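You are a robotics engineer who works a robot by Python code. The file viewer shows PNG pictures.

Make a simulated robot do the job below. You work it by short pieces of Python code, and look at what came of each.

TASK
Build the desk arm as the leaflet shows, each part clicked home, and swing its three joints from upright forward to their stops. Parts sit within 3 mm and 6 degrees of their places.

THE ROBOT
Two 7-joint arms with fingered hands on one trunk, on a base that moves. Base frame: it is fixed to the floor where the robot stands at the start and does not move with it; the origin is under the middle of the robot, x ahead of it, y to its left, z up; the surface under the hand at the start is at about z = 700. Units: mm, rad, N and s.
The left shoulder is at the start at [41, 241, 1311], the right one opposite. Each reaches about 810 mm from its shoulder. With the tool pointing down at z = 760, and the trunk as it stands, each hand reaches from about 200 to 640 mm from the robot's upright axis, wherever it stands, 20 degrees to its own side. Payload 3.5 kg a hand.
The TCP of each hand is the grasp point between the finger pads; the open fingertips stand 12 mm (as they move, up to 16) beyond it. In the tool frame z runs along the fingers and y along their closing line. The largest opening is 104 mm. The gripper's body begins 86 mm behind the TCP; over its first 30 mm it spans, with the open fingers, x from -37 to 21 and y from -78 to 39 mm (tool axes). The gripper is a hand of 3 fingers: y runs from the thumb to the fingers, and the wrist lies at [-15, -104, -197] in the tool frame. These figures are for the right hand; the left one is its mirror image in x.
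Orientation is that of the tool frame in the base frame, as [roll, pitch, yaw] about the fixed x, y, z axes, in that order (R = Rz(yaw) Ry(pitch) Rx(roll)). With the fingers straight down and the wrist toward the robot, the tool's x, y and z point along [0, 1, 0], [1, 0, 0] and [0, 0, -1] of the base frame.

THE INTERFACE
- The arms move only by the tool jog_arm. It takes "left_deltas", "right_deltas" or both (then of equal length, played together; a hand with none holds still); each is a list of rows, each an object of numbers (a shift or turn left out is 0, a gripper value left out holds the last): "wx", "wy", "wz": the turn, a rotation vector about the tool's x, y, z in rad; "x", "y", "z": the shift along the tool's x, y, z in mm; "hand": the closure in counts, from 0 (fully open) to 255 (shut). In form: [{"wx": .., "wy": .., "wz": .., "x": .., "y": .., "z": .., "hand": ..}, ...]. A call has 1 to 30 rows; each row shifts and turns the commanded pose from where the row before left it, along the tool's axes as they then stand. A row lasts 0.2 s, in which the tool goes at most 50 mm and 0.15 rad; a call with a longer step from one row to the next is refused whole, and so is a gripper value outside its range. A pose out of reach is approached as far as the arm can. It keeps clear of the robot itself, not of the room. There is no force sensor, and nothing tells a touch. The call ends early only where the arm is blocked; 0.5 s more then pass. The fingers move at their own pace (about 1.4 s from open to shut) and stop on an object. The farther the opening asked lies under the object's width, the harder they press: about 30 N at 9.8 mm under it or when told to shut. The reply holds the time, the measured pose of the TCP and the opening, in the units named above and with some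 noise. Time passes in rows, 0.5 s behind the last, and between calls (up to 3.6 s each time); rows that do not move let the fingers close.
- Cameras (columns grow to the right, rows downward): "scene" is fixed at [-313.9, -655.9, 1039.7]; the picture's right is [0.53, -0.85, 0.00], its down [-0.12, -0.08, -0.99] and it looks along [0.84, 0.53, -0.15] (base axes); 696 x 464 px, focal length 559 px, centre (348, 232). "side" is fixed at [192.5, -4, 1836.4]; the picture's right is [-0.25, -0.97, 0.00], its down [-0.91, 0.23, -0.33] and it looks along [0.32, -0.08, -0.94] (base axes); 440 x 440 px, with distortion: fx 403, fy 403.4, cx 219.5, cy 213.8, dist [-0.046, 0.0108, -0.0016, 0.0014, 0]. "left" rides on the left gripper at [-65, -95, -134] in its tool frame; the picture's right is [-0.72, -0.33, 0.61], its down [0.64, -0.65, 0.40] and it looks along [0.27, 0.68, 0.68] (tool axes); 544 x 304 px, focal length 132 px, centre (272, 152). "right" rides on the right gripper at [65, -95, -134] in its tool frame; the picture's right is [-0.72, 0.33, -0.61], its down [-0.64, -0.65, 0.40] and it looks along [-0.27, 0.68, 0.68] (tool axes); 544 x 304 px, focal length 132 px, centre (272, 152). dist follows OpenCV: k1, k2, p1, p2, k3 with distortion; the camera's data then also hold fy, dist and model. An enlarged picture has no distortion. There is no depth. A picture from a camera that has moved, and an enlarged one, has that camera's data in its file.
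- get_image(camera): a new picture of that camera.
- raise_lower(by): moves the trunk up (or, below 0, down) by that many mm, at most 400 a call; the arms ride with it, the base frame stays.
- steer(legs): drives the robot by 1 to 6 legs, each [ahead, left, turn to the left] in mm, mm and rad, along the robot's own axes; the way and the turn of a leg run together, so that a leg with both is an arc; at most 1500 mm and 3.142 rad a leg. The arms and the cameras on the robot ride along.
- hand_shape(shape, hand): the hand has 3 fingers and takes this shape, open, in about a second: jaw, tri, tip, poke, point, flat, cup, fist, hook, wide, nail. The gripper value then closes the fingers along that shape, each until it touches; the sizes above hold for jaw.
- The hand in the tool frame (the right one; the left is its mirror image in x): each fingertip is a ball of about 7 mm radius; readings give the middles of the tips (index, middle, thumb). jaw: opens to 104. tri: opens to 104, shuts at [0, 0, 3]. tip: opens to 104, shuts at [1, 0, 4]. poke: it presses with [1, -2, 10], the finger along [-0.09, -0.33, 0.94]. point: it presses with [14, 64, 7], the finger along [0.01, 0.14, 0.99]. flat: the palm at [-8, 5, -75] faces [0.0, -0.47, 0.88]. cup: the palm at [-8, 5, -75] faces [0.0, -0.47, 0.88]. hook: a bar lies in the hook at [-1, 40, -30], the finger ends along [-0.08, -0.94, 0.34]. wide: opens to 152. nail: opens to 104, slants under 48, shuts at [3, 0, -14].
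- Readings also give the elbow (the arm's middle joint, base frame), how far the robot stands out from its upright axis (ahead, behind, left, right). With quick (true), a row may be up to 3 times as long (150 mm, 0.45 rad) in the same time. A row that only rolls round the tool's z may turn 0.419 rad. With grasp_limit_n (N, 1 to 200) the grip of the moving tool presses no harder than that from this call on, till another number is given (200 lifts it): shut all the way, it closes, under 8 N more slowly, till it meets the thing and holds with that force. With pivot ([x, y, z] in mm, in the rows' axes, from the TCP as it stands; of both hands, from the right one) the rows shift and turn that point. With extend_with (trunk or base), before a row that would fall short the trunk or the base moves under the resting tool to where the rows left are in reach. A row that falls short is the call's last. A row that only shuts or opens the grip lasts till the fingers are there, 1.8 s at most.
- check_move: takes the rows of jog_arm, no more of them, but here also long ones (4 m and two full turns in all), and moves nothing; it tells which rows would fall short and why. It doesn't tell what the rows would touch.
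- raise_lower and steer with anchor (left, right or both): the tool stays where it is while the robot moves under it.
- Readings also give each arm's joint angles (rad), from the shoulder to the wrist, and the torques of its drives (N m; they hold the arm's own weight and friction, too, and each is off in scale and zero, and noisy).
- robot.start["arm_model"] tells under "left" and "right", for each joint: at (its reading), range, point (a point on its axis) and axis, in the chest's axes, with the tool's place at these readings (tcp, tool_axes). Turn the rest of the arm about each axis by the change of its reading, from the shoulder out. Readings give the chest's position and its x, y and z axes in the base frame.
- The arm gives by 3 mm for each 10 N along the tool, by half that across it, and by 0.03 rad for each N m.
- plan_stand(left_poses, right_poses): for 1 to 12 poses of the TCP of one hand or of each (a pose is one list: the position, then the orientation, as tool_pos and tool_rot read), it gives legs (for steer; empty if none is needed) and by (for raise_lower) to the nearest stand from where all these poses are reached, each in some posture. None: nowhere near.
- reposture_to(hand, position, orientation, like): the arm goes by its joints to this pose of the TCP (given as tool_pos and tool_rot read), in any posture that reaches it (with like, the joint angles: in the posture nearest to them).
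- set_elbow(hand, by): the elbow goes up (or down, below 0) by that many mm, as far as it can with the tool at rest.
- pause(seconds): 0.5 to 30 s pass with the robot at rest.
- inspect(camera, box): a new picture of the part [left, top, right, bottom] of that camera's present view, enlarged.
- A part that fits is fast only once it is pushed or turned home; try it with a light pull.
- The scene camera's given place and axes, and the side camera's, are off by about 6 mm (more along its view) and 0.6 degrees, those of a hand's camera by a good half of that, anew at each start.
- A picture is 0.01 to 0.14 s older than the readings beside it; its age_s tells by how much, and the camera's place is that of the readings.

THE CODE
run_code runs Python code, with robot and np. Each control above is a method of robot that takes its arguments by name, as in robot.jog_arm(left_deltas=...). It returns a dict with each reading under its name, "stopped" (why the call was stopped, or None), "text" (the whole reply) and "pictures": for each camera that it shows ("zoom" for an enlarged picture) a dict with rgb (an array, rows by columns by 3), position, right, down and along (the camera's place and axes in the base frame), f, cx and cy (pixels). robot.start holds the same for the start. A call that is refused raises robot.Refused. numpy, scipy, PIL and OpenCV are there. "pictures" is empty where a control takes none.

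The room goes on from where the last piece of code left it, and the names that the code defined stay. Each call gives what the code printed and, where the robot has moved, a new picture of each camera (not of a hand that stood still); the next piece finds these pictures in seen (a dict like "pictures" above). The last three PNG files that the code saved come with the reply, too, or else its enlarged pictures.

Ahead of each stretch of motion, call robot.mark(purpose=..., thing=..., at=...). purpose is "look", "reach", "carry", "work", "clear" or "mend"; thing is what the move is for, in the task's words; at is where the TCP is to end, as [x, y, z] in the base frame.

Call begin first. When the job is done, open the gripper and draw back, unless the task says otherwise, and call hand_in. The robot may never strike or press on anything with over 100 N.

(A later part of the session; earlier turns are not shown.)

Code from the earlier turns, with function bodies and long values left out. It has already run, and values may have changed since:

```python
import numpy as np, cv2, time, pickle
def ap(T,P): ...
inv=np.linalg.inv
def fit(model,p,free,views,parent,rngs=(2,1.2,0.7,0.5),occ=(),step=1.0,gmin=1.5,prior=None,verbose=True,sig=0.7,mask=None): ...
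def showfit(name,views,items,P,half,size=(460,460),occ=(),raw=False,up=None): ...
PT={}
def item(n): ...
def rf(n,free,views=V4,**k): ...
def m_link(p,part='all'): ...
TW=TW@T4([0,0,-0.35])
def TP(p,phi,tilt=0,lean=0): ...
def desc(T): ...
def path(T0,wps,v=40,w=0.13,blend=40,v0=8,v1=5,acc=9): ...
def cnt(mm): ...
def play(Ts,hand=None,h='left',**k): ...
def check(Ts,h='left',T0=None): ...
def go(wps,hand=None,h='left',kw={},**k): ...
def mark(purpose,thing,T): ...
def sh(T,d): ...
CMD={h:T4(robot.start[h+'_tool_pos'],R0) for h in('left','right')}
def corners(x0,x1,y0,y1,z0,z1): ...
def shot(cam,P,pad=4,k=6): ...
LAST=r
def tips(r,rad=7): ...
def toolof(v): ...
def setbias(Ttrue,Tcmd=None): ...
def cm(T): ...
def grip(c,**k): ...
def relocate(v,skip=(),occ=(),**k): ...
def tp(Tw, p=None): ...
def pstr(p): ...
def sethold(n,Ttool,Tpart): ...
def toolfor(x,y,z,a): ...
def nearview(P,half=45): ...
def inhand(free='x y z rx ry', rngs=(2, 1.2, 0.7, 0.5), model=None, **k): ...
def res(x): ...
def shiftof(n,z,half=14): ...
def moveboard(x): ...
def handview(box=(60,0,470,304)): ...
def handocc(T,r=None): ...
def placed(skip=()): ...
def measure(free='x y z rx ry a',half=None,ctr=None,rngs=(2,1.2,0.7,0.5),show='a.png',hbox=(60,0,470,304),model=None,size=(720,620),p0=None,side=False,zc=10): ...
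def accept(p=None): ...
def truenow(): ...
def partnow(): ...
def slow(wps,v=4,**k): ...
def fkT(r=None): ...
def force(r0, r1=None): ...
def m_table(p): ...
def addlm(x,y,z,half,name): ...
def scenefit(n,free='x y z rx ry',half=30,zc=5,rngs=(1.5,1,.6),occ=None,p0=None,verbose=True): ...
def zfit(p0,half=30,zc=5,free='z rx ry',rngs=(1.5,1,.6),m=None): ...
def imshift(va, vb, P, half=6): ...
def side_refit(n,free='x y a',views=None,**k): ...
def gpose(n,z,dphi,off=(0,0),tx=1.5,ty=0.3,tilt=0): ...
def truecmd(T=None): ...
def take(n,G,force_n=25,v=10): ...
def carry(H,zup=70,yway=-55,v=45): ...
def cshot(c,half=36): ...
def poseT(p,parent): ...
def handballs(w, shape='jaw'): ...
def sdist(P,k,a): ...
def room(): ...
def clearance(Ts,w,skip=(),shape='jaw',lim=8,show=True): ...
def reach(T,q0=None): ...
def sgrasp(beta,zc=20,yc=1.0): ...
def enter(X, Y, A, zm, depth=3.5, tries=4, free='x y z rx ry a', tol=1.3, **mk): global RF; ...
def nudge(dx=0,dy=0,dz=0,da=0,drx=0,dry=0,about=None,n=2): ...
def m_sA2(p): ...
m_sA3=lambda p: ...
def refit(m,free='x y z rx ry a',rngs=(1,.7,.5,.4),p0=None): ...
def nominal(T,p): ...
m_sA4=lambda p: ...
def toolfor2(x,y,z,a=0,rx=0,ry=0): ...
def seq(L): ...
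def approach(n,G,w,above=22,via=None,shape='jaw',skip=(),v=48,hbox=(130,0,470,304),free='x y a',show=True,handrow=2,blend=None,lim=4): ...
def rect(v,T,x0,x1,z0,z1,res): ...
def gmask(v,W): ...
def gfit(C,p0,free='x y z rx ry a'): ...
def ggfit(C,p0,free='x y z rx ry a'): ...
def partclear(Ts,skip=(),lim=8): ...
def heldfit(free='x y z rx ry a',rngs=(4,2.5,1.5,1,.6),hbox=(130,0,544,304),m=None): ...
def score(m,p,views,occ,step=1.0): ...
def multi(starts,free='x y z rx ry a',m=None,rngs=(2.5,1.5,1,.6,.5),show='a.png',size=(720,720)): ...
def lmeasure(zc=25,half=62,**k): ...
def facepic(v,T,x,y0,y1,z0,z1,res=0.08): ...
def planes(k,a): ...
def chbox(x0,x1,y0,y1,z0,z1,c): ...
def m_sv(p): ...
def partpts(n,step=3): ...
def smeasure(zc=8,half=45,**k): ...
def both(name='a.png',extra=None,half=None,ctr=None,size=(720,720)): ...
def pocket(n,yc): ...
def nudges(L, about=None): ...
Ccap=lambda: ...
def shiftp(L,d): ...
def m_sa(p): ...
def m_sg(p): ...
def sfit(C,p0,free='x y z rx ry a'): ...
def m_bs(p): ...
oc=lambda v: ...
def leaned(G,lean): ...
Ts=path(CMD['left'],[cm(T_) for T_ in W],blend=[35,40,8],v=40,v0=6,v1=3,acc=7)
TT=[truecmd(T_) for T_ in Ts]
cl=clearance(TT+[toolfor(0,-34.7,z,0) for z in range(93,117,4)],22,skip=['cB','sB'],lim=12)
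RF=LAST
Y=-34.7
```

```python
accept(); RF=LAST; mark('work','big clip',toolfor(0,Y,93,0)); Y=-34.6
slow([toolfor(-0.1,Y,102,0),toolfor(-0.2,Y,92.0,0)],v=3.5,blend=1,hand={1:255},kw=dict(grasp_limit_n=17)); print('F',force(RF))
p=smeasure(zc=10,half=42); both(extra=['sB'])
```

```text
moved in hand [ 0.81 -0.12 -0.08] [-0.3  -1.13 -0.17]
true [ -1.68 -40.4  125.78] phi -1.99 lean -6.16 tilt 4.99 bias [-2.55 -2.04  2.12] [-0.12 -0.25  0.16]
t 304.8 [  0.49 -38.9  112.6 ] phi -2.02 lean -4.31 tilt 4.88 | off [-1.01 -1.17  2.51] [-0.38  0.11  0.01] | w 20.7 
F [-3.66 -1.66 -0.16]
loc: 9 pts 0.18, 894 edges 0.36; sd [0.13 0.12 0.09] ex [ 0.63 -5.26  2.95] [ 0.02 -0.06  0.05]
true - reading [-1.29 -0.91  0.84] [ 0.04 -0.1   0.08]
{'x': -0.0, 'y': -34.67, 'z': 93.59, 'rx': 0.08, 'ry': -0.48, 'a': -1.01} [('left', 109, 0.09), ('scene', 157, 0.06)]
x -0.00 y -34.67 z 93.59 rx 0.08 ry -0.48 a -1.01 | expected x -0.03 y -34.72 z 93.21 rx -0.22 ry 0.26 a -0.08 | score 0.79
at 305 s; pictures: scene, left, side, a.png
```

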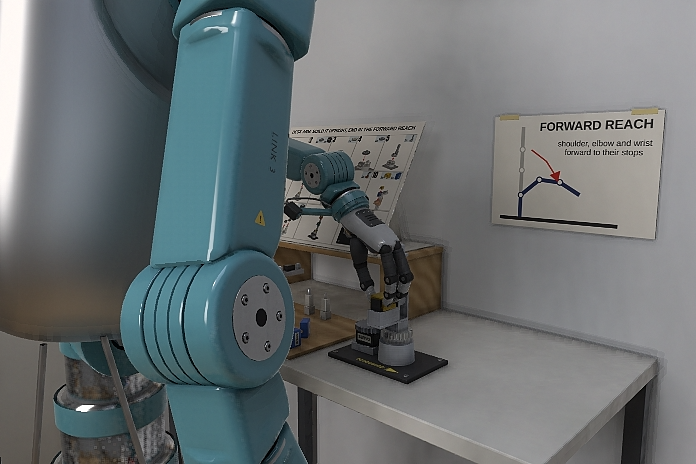

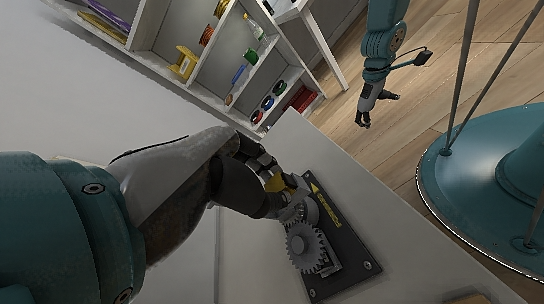

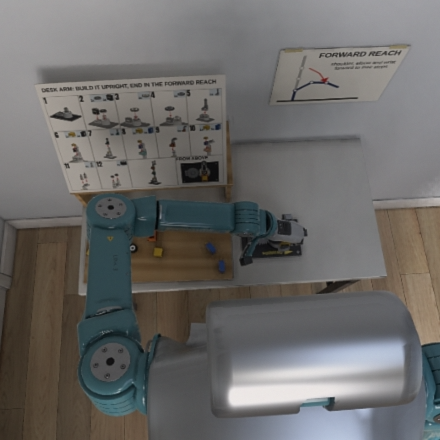

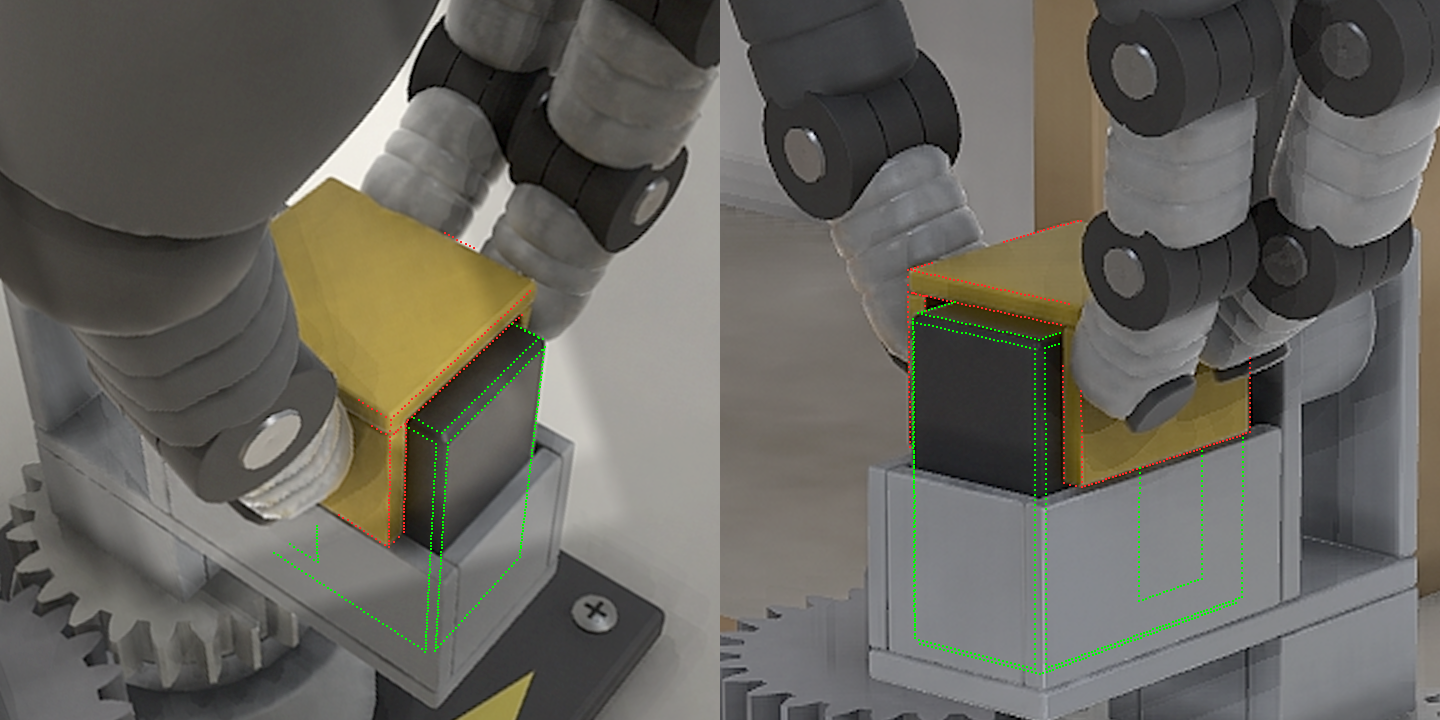

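```python
def presspull(pts,ctr,depth=6,up=None,half=32,lat=(-0.08,-0.04)):
    # from the present command (light touch): press by depth, come back to up, and tell how the part moved
    cap=lambda: cshot(ctr,half); P=[ap(TW,q) for q in pts]; c=CMD['left']; C0=cap(); r0=LAST
    o=lambda dz: sh(c,[lat[0]*max(0,-dz),lat[1]*max(0,-dz),dz])
    n=max(2,int(np.ceil(depth/3.2))); play([o(-depth*k/n) for k in range(1,n+1)]+[o(-depth)]); C1=cap()
    print('  press F',force(r0),[imshift(C0,C1,q,4) for q in P])
    if up is not None:
        play([o(-depth*0.4),o(up*0.45),o(up)]); C2=cap(); print('  pull F',force(r0),[imshift(C1,C2,q,4) for q in P])
    else: C2=None
    return C0,C1,C2
CC=presspull([[-13.2,-49.7,113.5],[13.2,-49.7,95]],[0,-35,105],depth=6,up=3.3)
p=smeasure(zc=10,half=42); both(extra=['sB'])
```

```text
t 305.5 [  0.41 -38.51 110.8 ] phi -2.00 lean -4.71 tilt 4.94 | off [-0.6  -0.54  6.71] [-0.33 -0.29  0.03] | w 20.8 
  press F [ 3.15  0.87 -8.91] [(array([-0.12, -0.47]), 0.9), (array([-0.07, -0.18]), 0.96)]
t 306.4 [  0.96 -38.71 112.5 ] phi -1.95 lean -4.20 tilt 4.77 | off [-0.53 -0.98 -0.89] [-0.49  0.23  0.08] | w 20.6 
  pull F [0.76 1.64 3.63] [(array([-0.03,  0.09]), 0.91), (array([-0.01,  0.06]), 0.99)]
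loc: 9 pts 0.22, 897 edges 0.32; sd [0.12 0.12 0.09] ex [ 0.79 -5.23  3.67] [ 0.14 -0.14  0.03]
true - reading [-1.67 -1.15  0.72] [ 0.04 -0.1   0.04]
{'x': -0.08, 'y': -34.86, 'z': 92.88, 'rx': 0.07, 'ry': 0.69, 'a': -0.69} [('left', 111, 0.1), ('scene', 126, 0.09)]
x -0.08 y -34.86 z 92.88 rx 0.07 ry 0.69 a -0.69 | expected x 0.01 y -34.81 z 92.98 rx -0.33 ry 0.38 a -0.04 | score 0.76
at 306 s; pictures: scene, side, a.png
```

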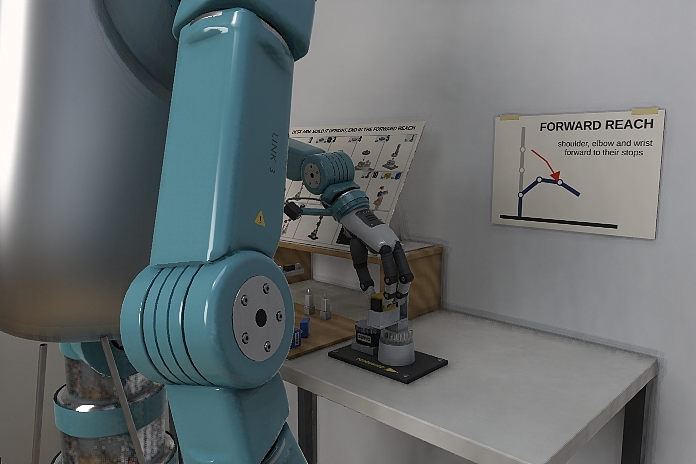

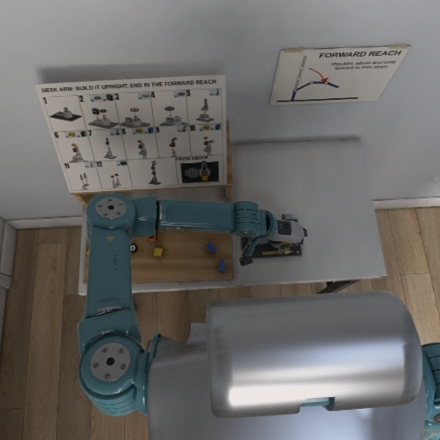

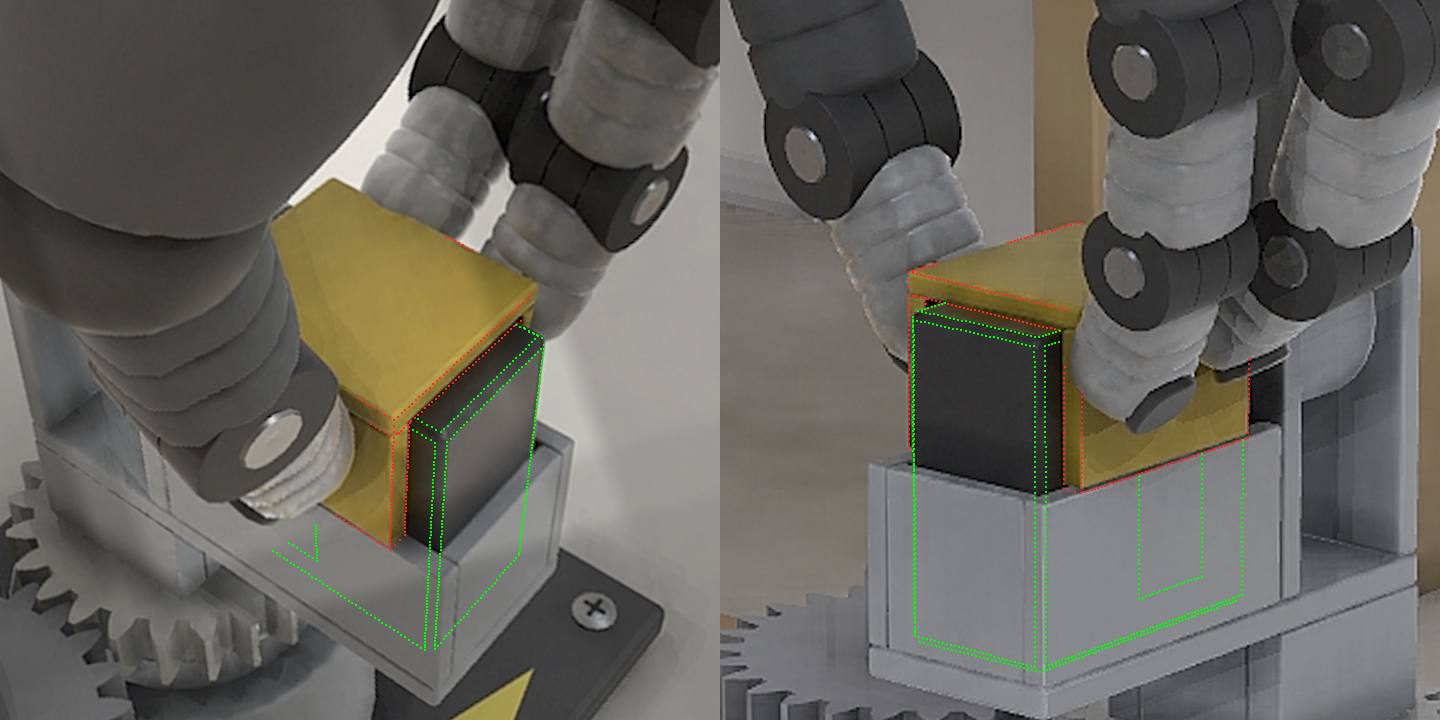

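```python
r0=LAST; play([sh(CMD['left'],[0,0,1.2])]); C=cshot([0,-35,105],32); print(force(r0),[imshift(CC[2],C,ap(TW,q),4) for q in [[-13.2,-49.7,113.5],[13.2,-49.7,95]]])
PT['cB'][1].update(x=-0.05,y=-34.8,z=93.1,a=-0.3,rx=0,ry=0,placed=True)
Sv=shot('side',corners(-560,-140,-110,115,0,140),1)
showfit('a.png',[Sv],[item(n) for n in ('b1','b2')],ap(TW,[-185,-50,15]),50,(700,700),raw=False)
```

```text
t 306.7 [  0.84 -38.63 112.7 ] phi -1.94 lean -4.09 tilt 4.77 | off [-0.65 -0.9  -1.89] [-0.48  0.34  0.09] | w 20.5 
[-0.95 -0.17  2.3 ] [(array([-0.1 ,  0.08]), 0.94), (array([0.01, 0.02]), 1.0)]
at 307 s; pictures: scene, side, a.png
```

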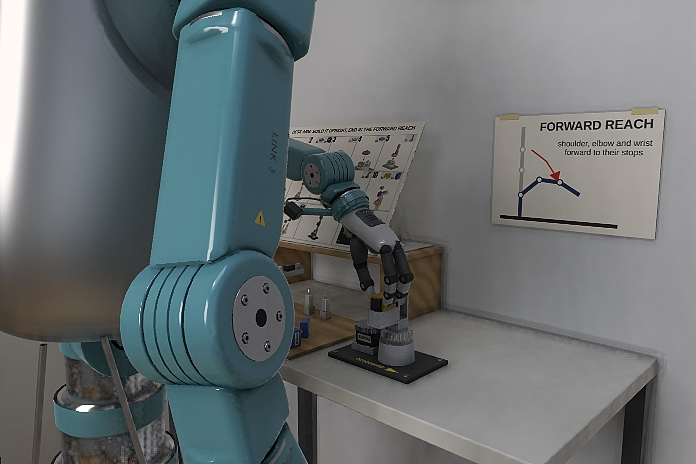

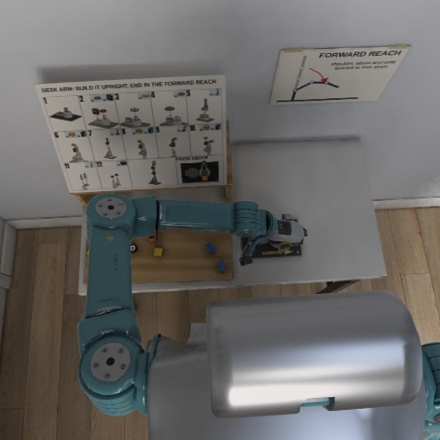

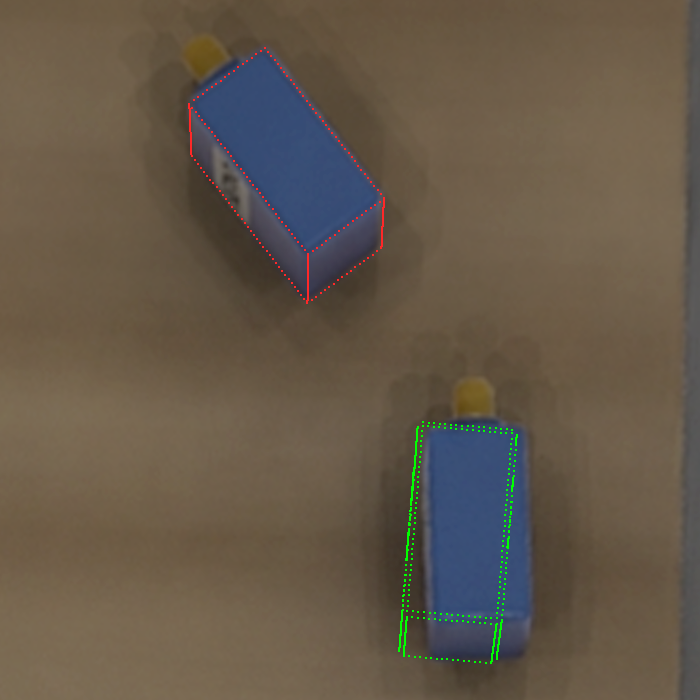

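```python
PT['b2'][1].update(x=-167.3,y=-77.8,a=1); rf('b2','x y a',views=[Sv],rngs=(1.5,1,.6))
mark('clear','big clip',sh(truecmd(),[0,0,25]))
play([sh(CMD['left'],[0,0,-2]),sh(CMD['left'],[0,0,-2]),sh(CMD['left'],[0,0,0])],hand={0:cnt(38)},grasp_limit_n=30)
c=truecmd(); G=gpose('L2',99.3,0,tx=2.4,ty=0.6); print(desc(G),reach(cm(G))); clearance(G,38,skip=['L2'],lim=15); mark('reach','teal link',G)
via=[sh(c,[0,-10,32]),TP([-110,-50,165],0,3),sh(G,[50,-20,65])]
vv=approach('L2',G,38,above=28,via=via,skip=['cB','sB'],handrow=2,blend=[15,70,40],free='x y a',show=False,hbox=(130,0,544,304),lim=8)
Cs=cshot([0,-10,140],70)
q=fit(lambda p:m_link(p,'up'),PT['L1'][1],'x ry',[Cs],TW,rngs=(1,.6,.4))
showfit('a.png',[vv],[item('L2'),(tips(LAST),vv.true)],ap(TW,[-438,70,70]),75,(700,700))
showfit('b.png',[Cs],[item('L1'),item('cB')],ap(TW,[0,-10,135]),70,(700,700),occ=[item('sB')])
```

```text
b2 {'x': -167.44, 'y': -77.99, 'a': 0.59} [('side', 261, 0.24)]
t 307.7 [ -0.68 -38.1  113.8 ] phi -2.02 lean -4.26 tilt 4.88 | off [-2.17 -0.38 -0.79] [-0.37  0.17  0.02] | w 33.8 
[-437.61   78.77   99.3 ] phi -2.74 lean 0.00 tilt 0.00 (0.75, array([ 1.06,  1.03, -1.26,  1.2 ,  2.04, -1.18, -1.63]))
clear {}
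clear {}
t 311.3 [-436.93   80.31  125.  ] phi -2.80 lean 0.44 tilt 0.11 | off [-1.87 -0.5  -0.18] [0.02 0.17 0.11] | w 36.1 
loc: 29 pts 0.13, 3729 edges 0.24; sd [0.06 0.04 0.03] ex [ 1.34 -4.92  3.66] [ 0.06 -0.02  0.  ]
true - reading [-0.3  -1.28  0.83] [-0.1  -0.03  0.01]
true [-437.22   79.03  125.83] phi -2.79 lean 0.40 tilt 0.02 bias [-2.17 -1.78  0.65] [-0.07  0.14  0.12]
L2 {'x': -438.23, 'y': 81.04, 'a': -2.53} [('left', 1990, 0.18)]
{'x': -0.57, 'ry': 0.31} [('scene', 509, 0.15)]
at 311 s; pictures: scene, left, side, a.png, b.png
```

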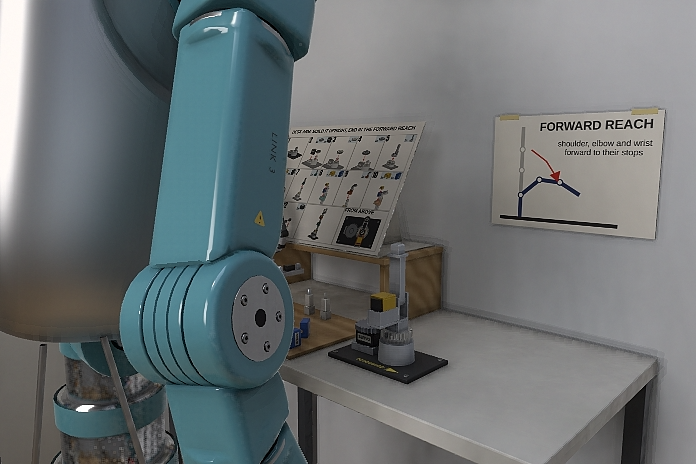

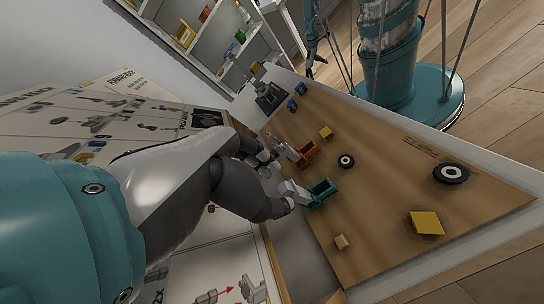

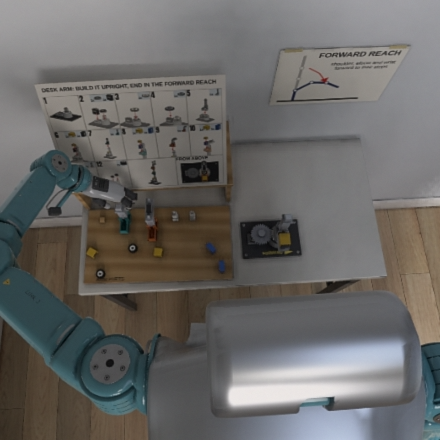

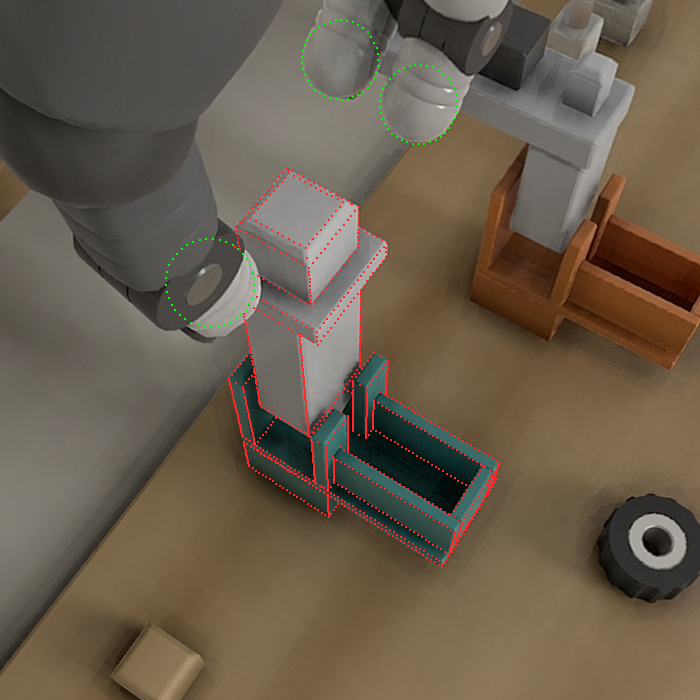

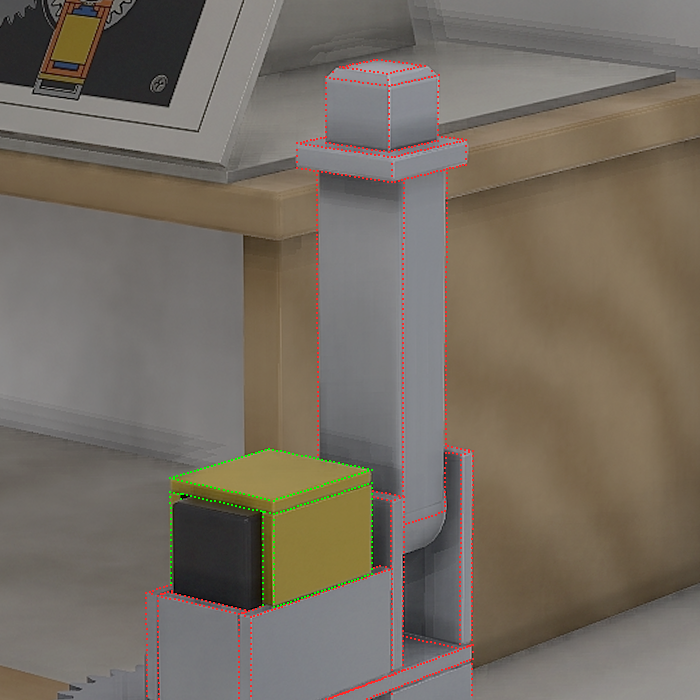

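```python
G=gpose('L2',99.3,0,tx=2.4,ty=0.6)
r=take('L2',G,force_n=12)
v=handview((130,0,544,304)); T=relocate(v,skip=['L2'],occ=[item('L2')]); setbias(T)
p=fit(m_link,PT['L2'][1],'x y rx ry a',[v],TW,occ=[handocc(T)],rngs=(1.5,1,.6),step=.8); sethold('L2',T,poseT(p,TW))
print(ap(inv(poseT(p,TW))@T,np.array(LAST['left_fingertips'])))
showfit('a.png',[v],[(m_link(p),poseT(p,TW)),(tips(LAST),T)],ap(TW,[-438,75,80]),55,(800,800))
```

```text
t 312.6 [-436.92   80.82   98.6 ] phi -2.69 lean 0.15 tilt -0.29 | off [-1.35  0.42 -0.05] [-0.35  0.3  -0.04] | w 36.1 
t 313.7 [-436.92   80.82   98.7 ] phi -2.69 lean 0.15 tilt -0.29 | off [-1.35  0.42  0.05] [-0.35  0.3  -0.04] | w 20.1 
[[-7.2, 15.7, 4.1], [11.5, 17.2, 4.2], [-0.5, -20.0, 2.8]]
in tool [ 2.4 -0.6 99.3]
loc: 27 pts 0.15, 3108 edges 0.23; sd [0.07 0.04 0.03] ex [ 1.18 -5.36  3.18] [0.02 0.02 0.05]
true - reading [-1.57 -2.85  0.97] [-0.09 -0.08 -0.08]
true [-438.49   77.97   99.67] phi -2.76 lean 0.07 tilt -0.37 bias [-2.92 -2.42  1.02] [-0.44  0.23 -0.12]
{'x': -439.01, 'y': 80.93, 'rx': -0.19, 'ry': -0.63, 'a': -1.29} [('left', 1416, 0.18)]
in tool [ 3.58 -0.54 99.65]
[[ 17.15 -10.87  95.38]
 [ 19.13   7.79  95.19]
 [-18.35  -3.25  97.1 ]]
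at 314 s; pictures: scene, left, side, a.png
```

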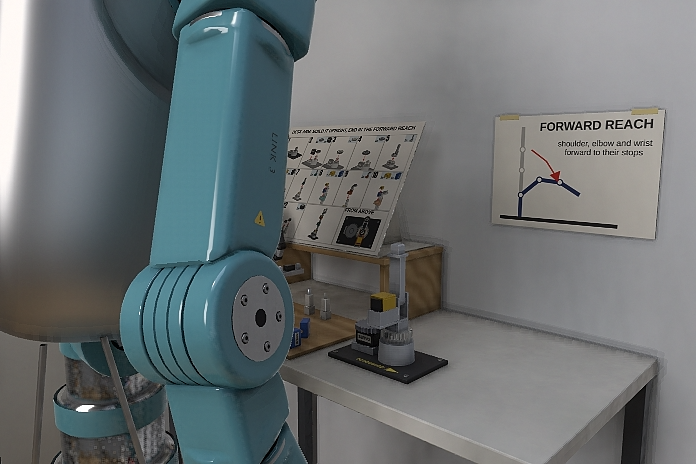

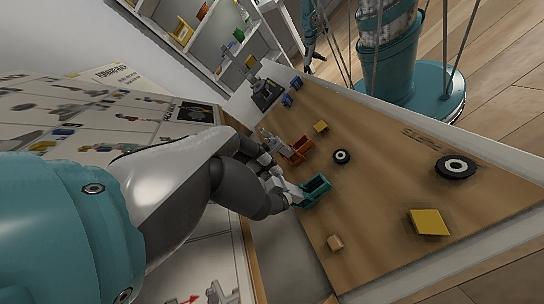

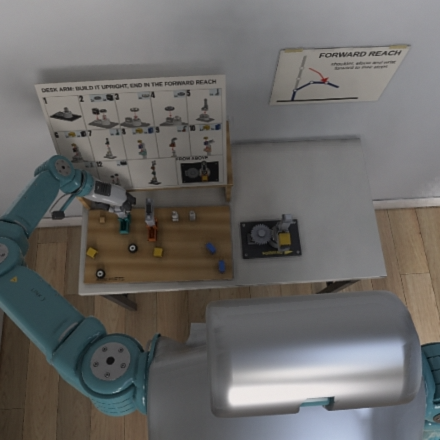

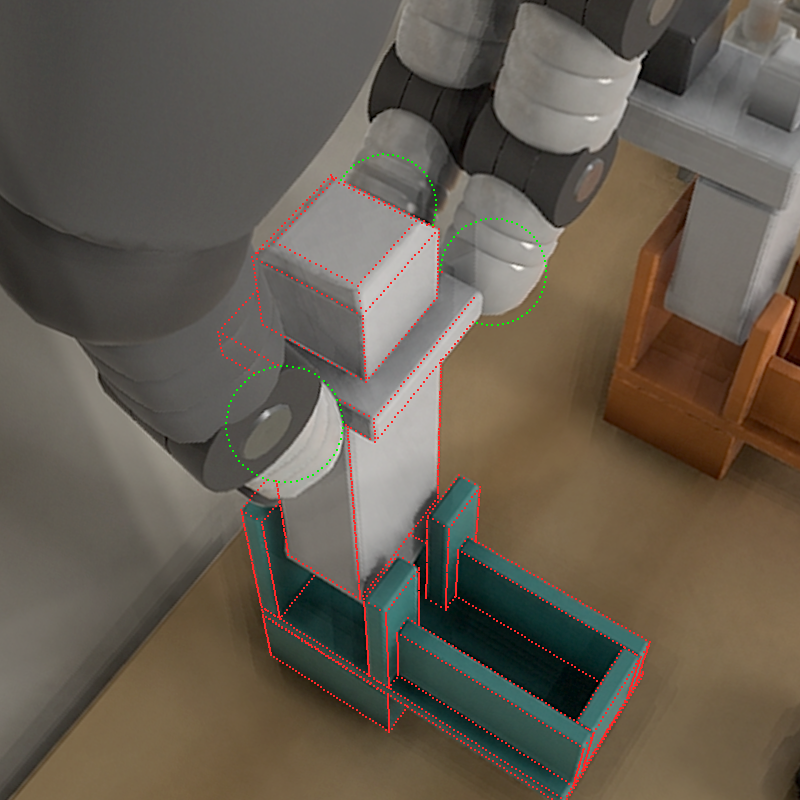

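```python
mark('carry','teal link',toolfor(0,0,176,0))
go([sh(CMD['left'],[0.6,0,21])],v=8,v0=3,v1=4,acc=3); print(LAST['left_fingertips'])
v,T,p=heldfit(rngs=(3,2,1.2,.8,.5)); print(ap(inv(poseT(p,TW))@T,np.array(LAST['left_fingertips'])))
showfit('a.png',[v],[(m_link(p),poseT(p,TW)),(tips(LAST),T)],ap(TW,[-438,75,95]),60,(800,800))
```

```text
t 315.0 [-437.     79.07  119.8 ] phi -2.69 lean 0.15 tilt -0.29 | off [-2.02 -1.32  0.15] [-0.35  0.3  -0.04] | w 18.7 
[[-7.2, 15.7, 4.1], [11.9, 17.4, 4.1], [0.2, -18.3, 2.9]]
loc: 29 pts 0.14, 3156 edges 0.23; sd [0.07 0.05 0.03] ex [ 3.16 -4.94  3.18] [-0.02 -0.04  0.11]
true - reading [-1.   -2.28  0.35] [-0.07 -0.04 -0.08]
{'x': -439.08, 'y': 81.6, 'z': 20.32, 'rx': 0.78, 'ry': 0.47, 'a': -3.47} [('left', 1426, 0.18)]
 expected x -438.58 y 79.79 z 20.49 rx -0.17 ry -0.60 a -1.29
[[ 16.28 -10.51  96.05]
 [ 17.75   8.6   95.69]
 [-17.81  -3.51  96.87]]
at 315 s; pictures: scene, left, side, a.png
```

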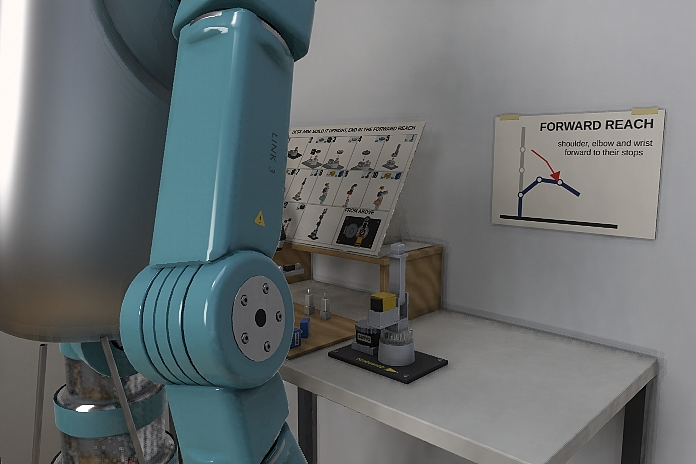

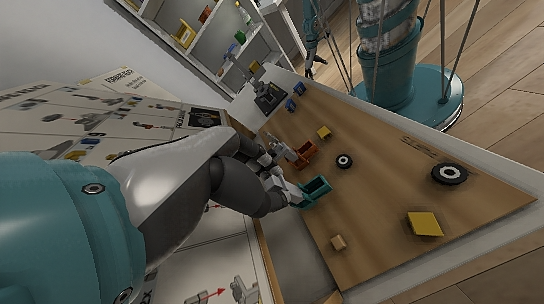

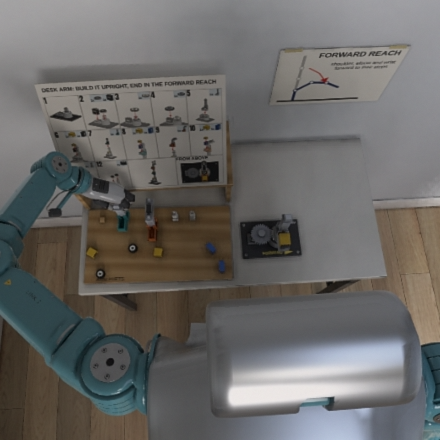

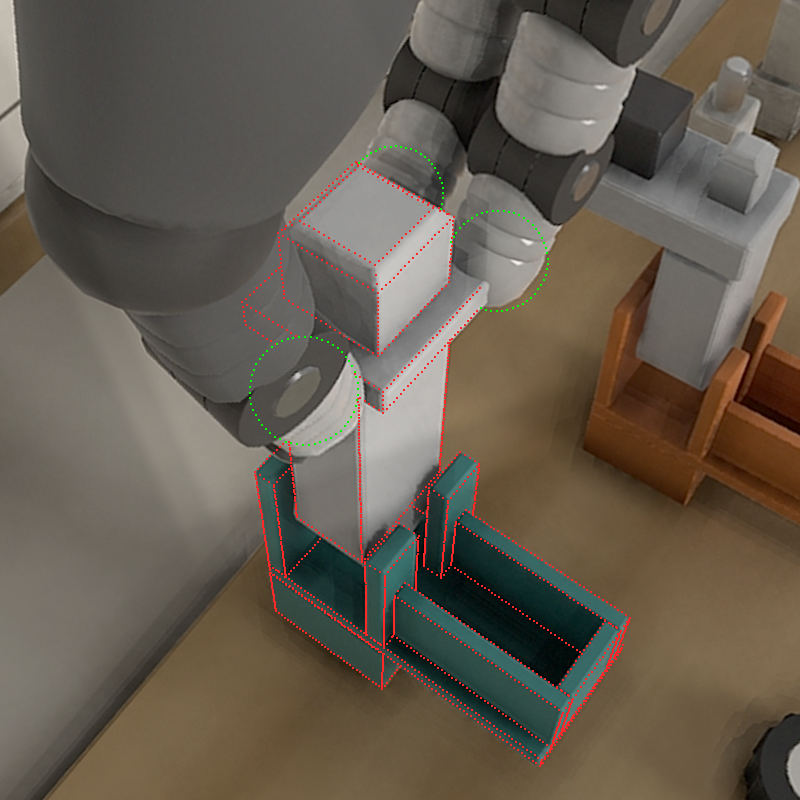

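```python
accept(); H=toolfor(0,0,196.5,0); print(desc(H),reach(cm(H)))
W=[toolfor(-436,62,135,-2),toolfor(-140,5,212,0),toolfor(-8,0,212,0),H]
Ts=path(CMD['left'],[cm(T_) for T_ in W],blend=[45,80,9],v=38,v0=5,v1=3,acc=5); print(len(Ts))
TT=[truecmd(T_) for T_ in Ts]; cl=clearance(TT,20,skip=['L2']); c2=partclear(TT[1:],lim=15)
assert all(x[0]>3 for x in list(cl.values())+list(c2.values())) and check(Ts)
play(Ts)
p=lmeasure(zc=20,half=55); both(extra=['L1'])
```

```text
moved in hand [-0.54  1.8  -0.16] [ 0.9   1.11 -2.18]
true [-438.     76.79  120.15] phi -2.76 lean 0.11 tilt -0.35 bias [-3.03 -3.6   0.5 ] [-0.42  0.26 -0.12]
[  0.47  -3.43 296.4 ] phi 0.70 lean -0.40 tilt -1.11 (0.7, array([ 1.66,  0.3 , -1.53,  1.73,  1.58, -0.95, -0.05]))
23
clear {}
part clear {'L1': (7.5, 21)}
t 320.1 [  2.96   1.26 294.9 ] phi 1.11 lean -0.61 tilt -1.03 | off [-0.53  1.09 -1.  ] [-0.35  0.06  0.29] | w 17.7 
loc: 8 pts 0.17, 1545 edges 0.21; sd [0.17 0.15 0.16] ex [ 1.13 -4.44  3.72] [ 0.13 -0.1   0.01]
true - reading [-0.83 -1.32  0.72] [ 0.    0.03 -0.02]
{'x': 2.96, 'y': 3.5, 'z': 195.43, 'rx': 0.02, 'ry': -1.05, 'a': 0.5} [('left', 1164, 0.17), ('scene', 986, 0.14)]
x 2.96 y 3.50 z 195.43 rx 0.02 ry -1.05 a 0.50 | expected x 1.94 y 3.51 z 195.72 rx 0.08 ry -0.17 a 0.38 | score 0.54
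at 320 s; pictures: scene, left, side, a.png
```

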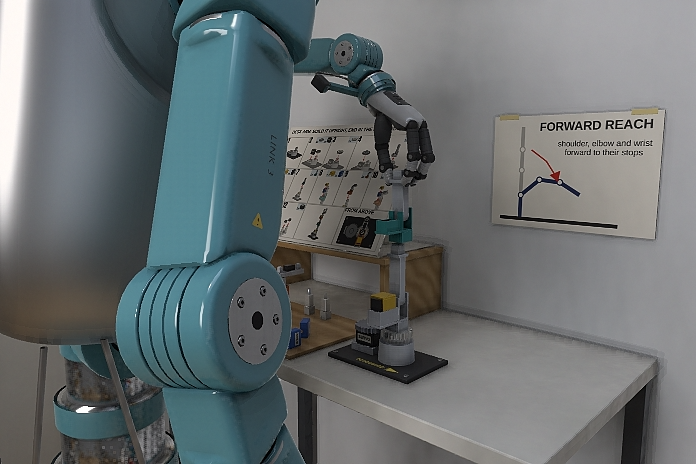

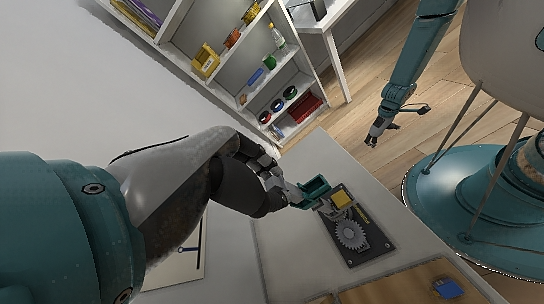

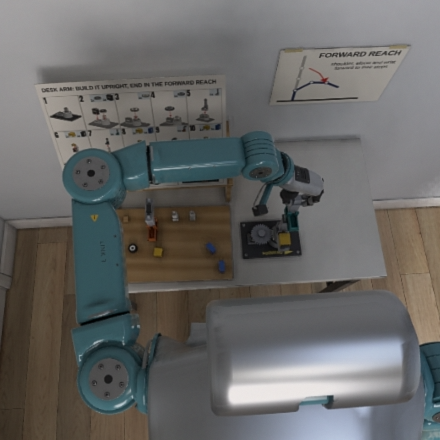

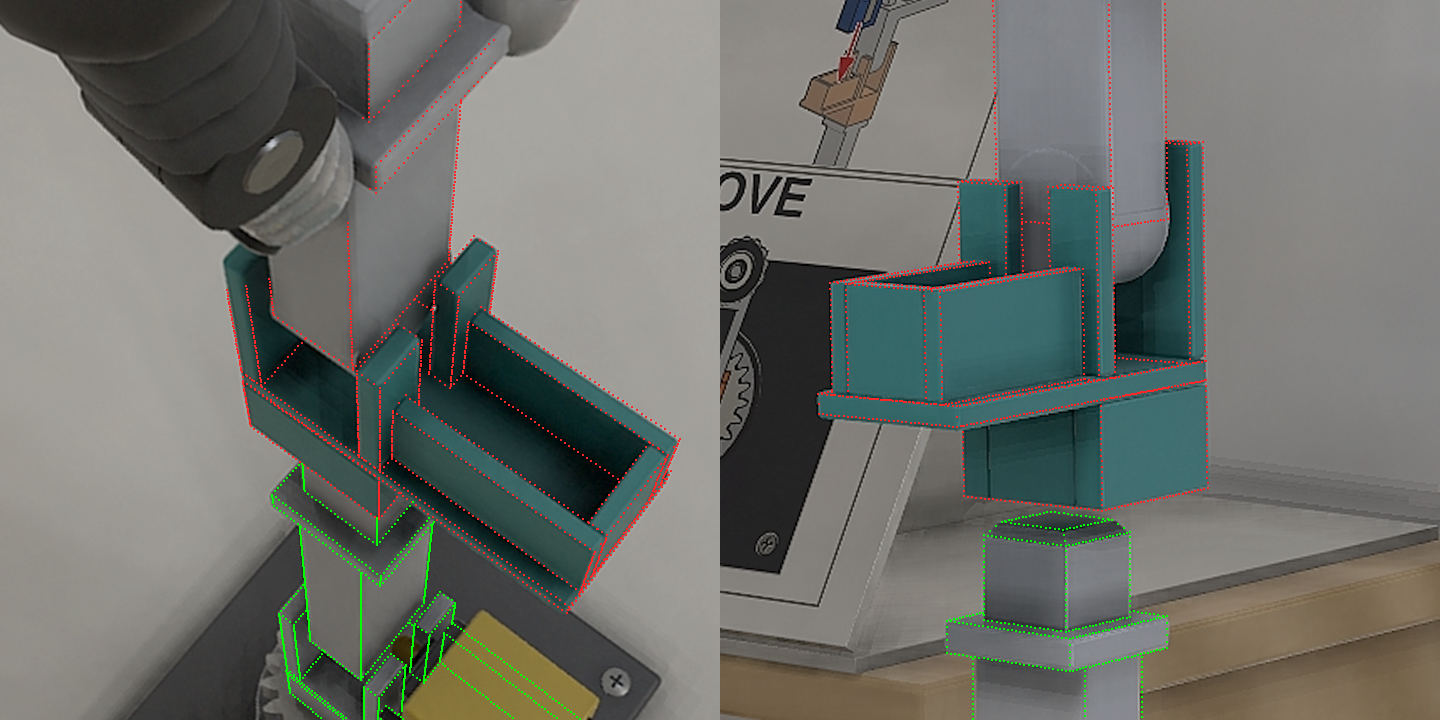

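```python
accept(); RF=LAST
slow([toolfor(-0.3,-0.3,193.2,0)],v=3); p=lmeasure(zc=20,half=55,show=None)
if max(abs(p['x']),abs(p['y']))<1.6 and abs(p['a'])<1.5:
    accept(); slow([toolfor(0,0,191.5,0),toolfor(-0.2,0,182,0)],v=3,blend=0.8); print('F',force(RF)); p=lmeasure(zc=20,half=55)
both(extra=['L1'])
```

```text
moved in hand [ 1.02 -0.02 -0.3 ] [-0.06 -0.88  0.12]
true [  2.13  -0.06 295.62] phi 1.09 lean -0.58 tilt -1.03 bias [-1.37 -0.23 -0.28] [-0.34  0.09  0.27]
t 320.8 [  1.99  -1.67 293.5 ] phi 0.34 lean 0.49 tilt -0.86 | off [-0.05  1.92 -0.17] [-0.17  0.11  0.02] | w 17.7 
loc: 8 pts 0.14, 1535 edges 0.22; sd [0.17 0.15 0.13] ex [-0.13 -4.49  3.06] [ 0.15 -0.24 -0.1 ]
true - reading [-1.52 -1.6   1.04] [-0.08 -0.19  0.14]
{'x': -0.28, 'y': 0.18, 'z': 194.49, 'rx': -0.0, 'ry': -0.2, 'a': -0.04} [('left', 1165, 0.17), ('scene', 963, 0.14)]
x -0.28 y 0.18 z 194.49 rx -0.00 ry -0.20 a -0.04 | expected x -0.20 y 0.42 z 194.35 rx 0.10 ry -0.17 a -0.10 | score 0.55
moved in hand [-0.08 -0.24  0.14] [-0.1  -0.03  0.06]
true [  0.47  -3.27 294.54] phi 0.49 lean 0.30 tilt -0.94 bias [-1.57  0.32  0.87] [-0.25 -0.08  0.16]
t 322.0 [  2.53  -4.01 281.3 ] phi 0.34 lean 0.49 tilt -0.86 | off [ 0.06 -0.24  0.12] [-0.17 -0.09 -0.02] | w 17.7 
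F [ 0.32  0.16 -1.5 ]
loc: 8 pts 0.11, 1540 edges 0.22; sd [0.17 0.15 0.14] ex [ 0.21 -4.17  2.05] [ 0.01  0.01 -0.13]
true - reading [-1.88 -0.37  0.08] [-0.08  0.02 -0.01]
{'x': -0.34, 'y': 0.02, 'z': 181.38, 'rx': 0.6, 'ry': -0.04, 'a': -0.6} [('left', 1155, 0.18), ('scene', 967, 0.12)]
x -0.34 y 0.02 z 181.38 rx 0.60 ry -0.04 a -0.60 | expected x -0.45 y -0.94 z 181.34 rx -0.01 ry 0.01 a -0.20 | score 0.54
at 322 s; pictures: scene, left, side, a.png
```

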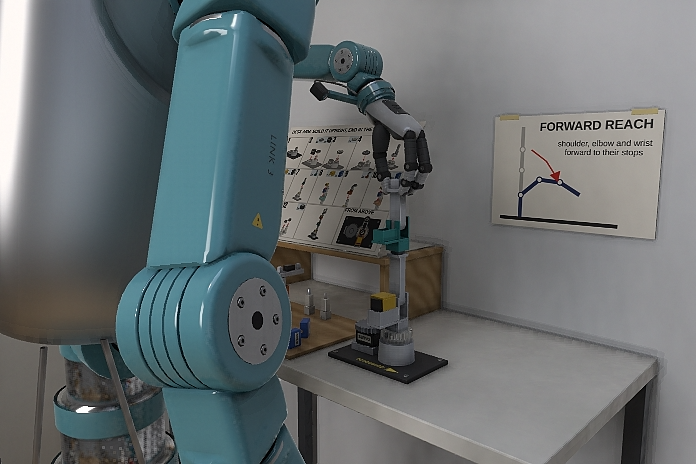

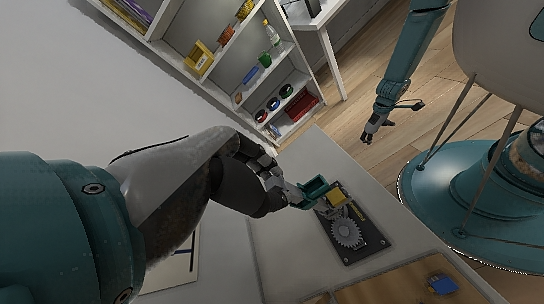

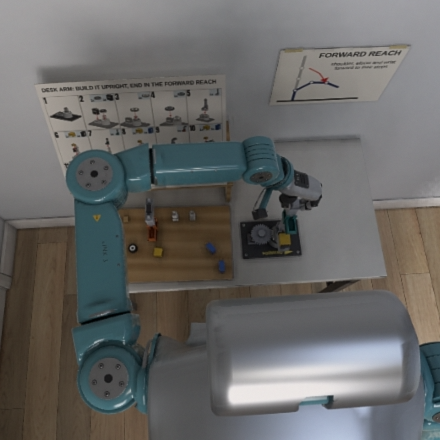

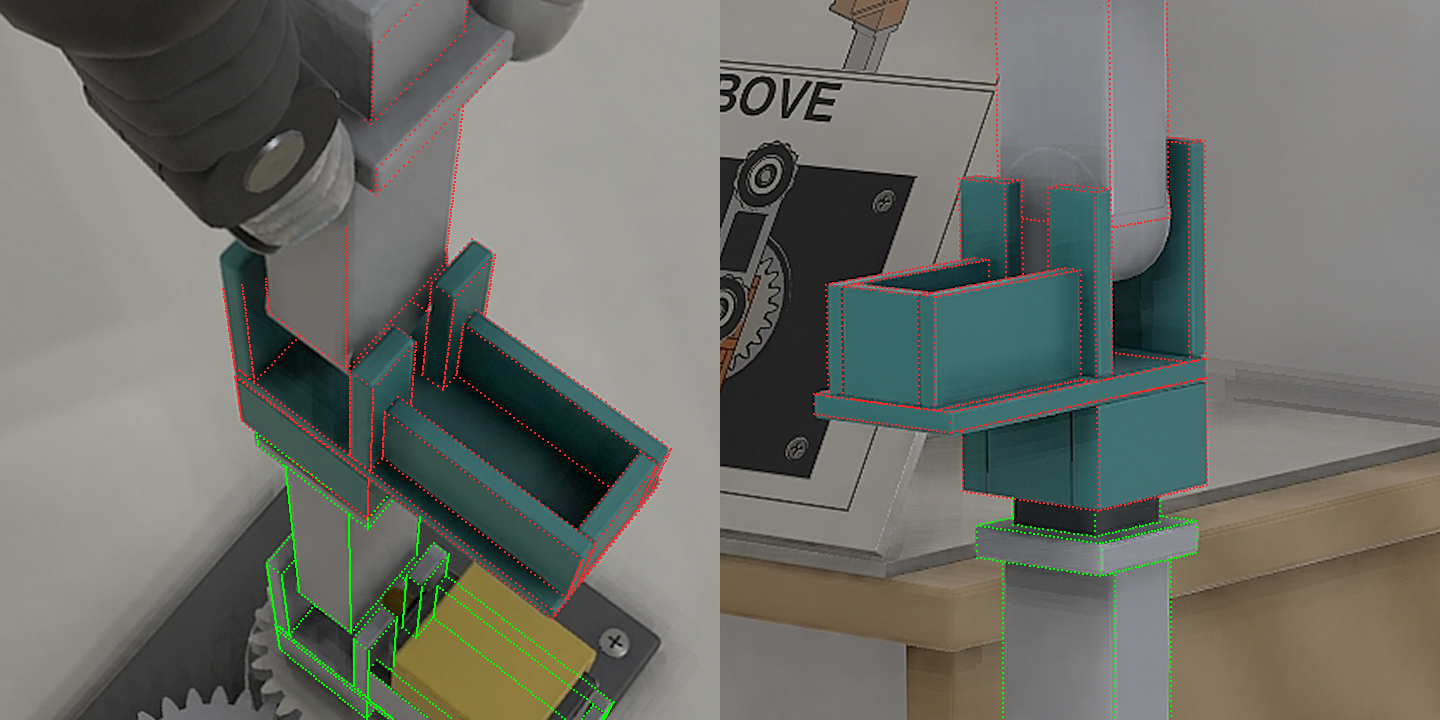

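```python
accept(); mark('work','teal link',toolfor(0,0,176,0))
slow([toolfor(-0.3,0.1,175.4,0)],v=3,hand={0:255},kw=dict(grasp_limit_n=16)); print('F',force(RF)); p=lmeasure(zc=20,half=55,show=None)
CC=presspull([[13.3,-13.3,193],[13.2,-47.3,194],[12,-12,172]],[0,-15,200],depth=6,up=3.6,half=45,lat=(-0.12,-0.04))
p=lmeasure(zc=20,half=55); both(extra=['L1'])
```

```text
moved in hand [0.1  0.96 0.05] [ 0.61 -0.04 -0.4 ]
true [  0.65  -4.38 281.38] phi 0.33 lean 0.51 tilt -0.94 bias [-1.81 -0.61  0.2 ] [-0.26 -0.07 -0.03]
t 322.9 [  3.39  -2.63 275.4 ] phi 0.85 lean 0.84 tilt -1.15 | off [0.78 0.01 0.17] [ 0.13  0.22 -0.11] | w 18.2 
F [-0.05 -0.61 -2.79]
loc: 8 pts 0.11, 1507 edges 0.21; sd [0.17 0.15 0.14] ex [ 1.67 -3.59  2.14] [0.05 0.03 0.08]
true - reading [-2.11 -1.28  1.7 ] [-0.09 -0.   -0.08]
{'x': -0.17, 'y': 0.14, 'z': 177.55, 'rx': 0.53, 'ry': 0.26, 'a': 2.13} [('left', 1098, 0.18), ('scene', 959, 0.12)]
x -0.17 y 0.14 z 177.55 rx 0.53 ry 0.26 a 2.13 | expected x -0.31 y -0.02 z 177.08 rx 0.30 ry 0.29 a -0.15 | score 0.54
t 323.7 [  2.47  -2.6  272.6 ] phi 0.85 lean 0.66 tilt -1.20 | off [0.58 0.28 3.37] [ 0.08  0.04 -0.11] | w 18.7 
  press F [-0.69 -0.09 -6.93] [(array([-0.03, -1.32]), 0.99), (array([-0.03, -0.95]), 0.99), (array([-0.06, -0.13]), 0.97)]
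t 324.7 [  2.61  -2.27 274.2 ] phi 0.96 lean 0.95 tilt -1.49 | off [-0.    0.37 -4.63] [-0.21  0.33  0.  ] | w 18.3 
  pull F [-0.71  0.08  7.65] [(array([-0.08,  0.06]), 0.99), (array([-0.01,  0.13]), 0.99), (array([-0.01,  0.02]), 1.0)]
loc: 8 pts 0.07, 1477 edges 0.21; sd [0.17 0.15 0.14] ex [ 0.38 -3.35  3.42] [ 0.09 -0.03  0.18]
true - reading [-1.85 -0.9   2.11] [-0.03  0.04 -0.12]
{'x': -0.21, 'y': 0.05, 'z': 175.96, 'rx': -0.22, 'ry': 0.07, 'a': 2.04} [('left', 1115, 0.17), ('scene', 971, 0.14)]
x -0.21 y 0.05 z 175.96 rx -0.22 ry 0.07 a 2.04 | expected x -1.10 y 0.21 z 176.29 rx 0.02 ry 0.44 a -0.09 | score 0.55
at 325 s; pictures: scene, left, side, a.png
```

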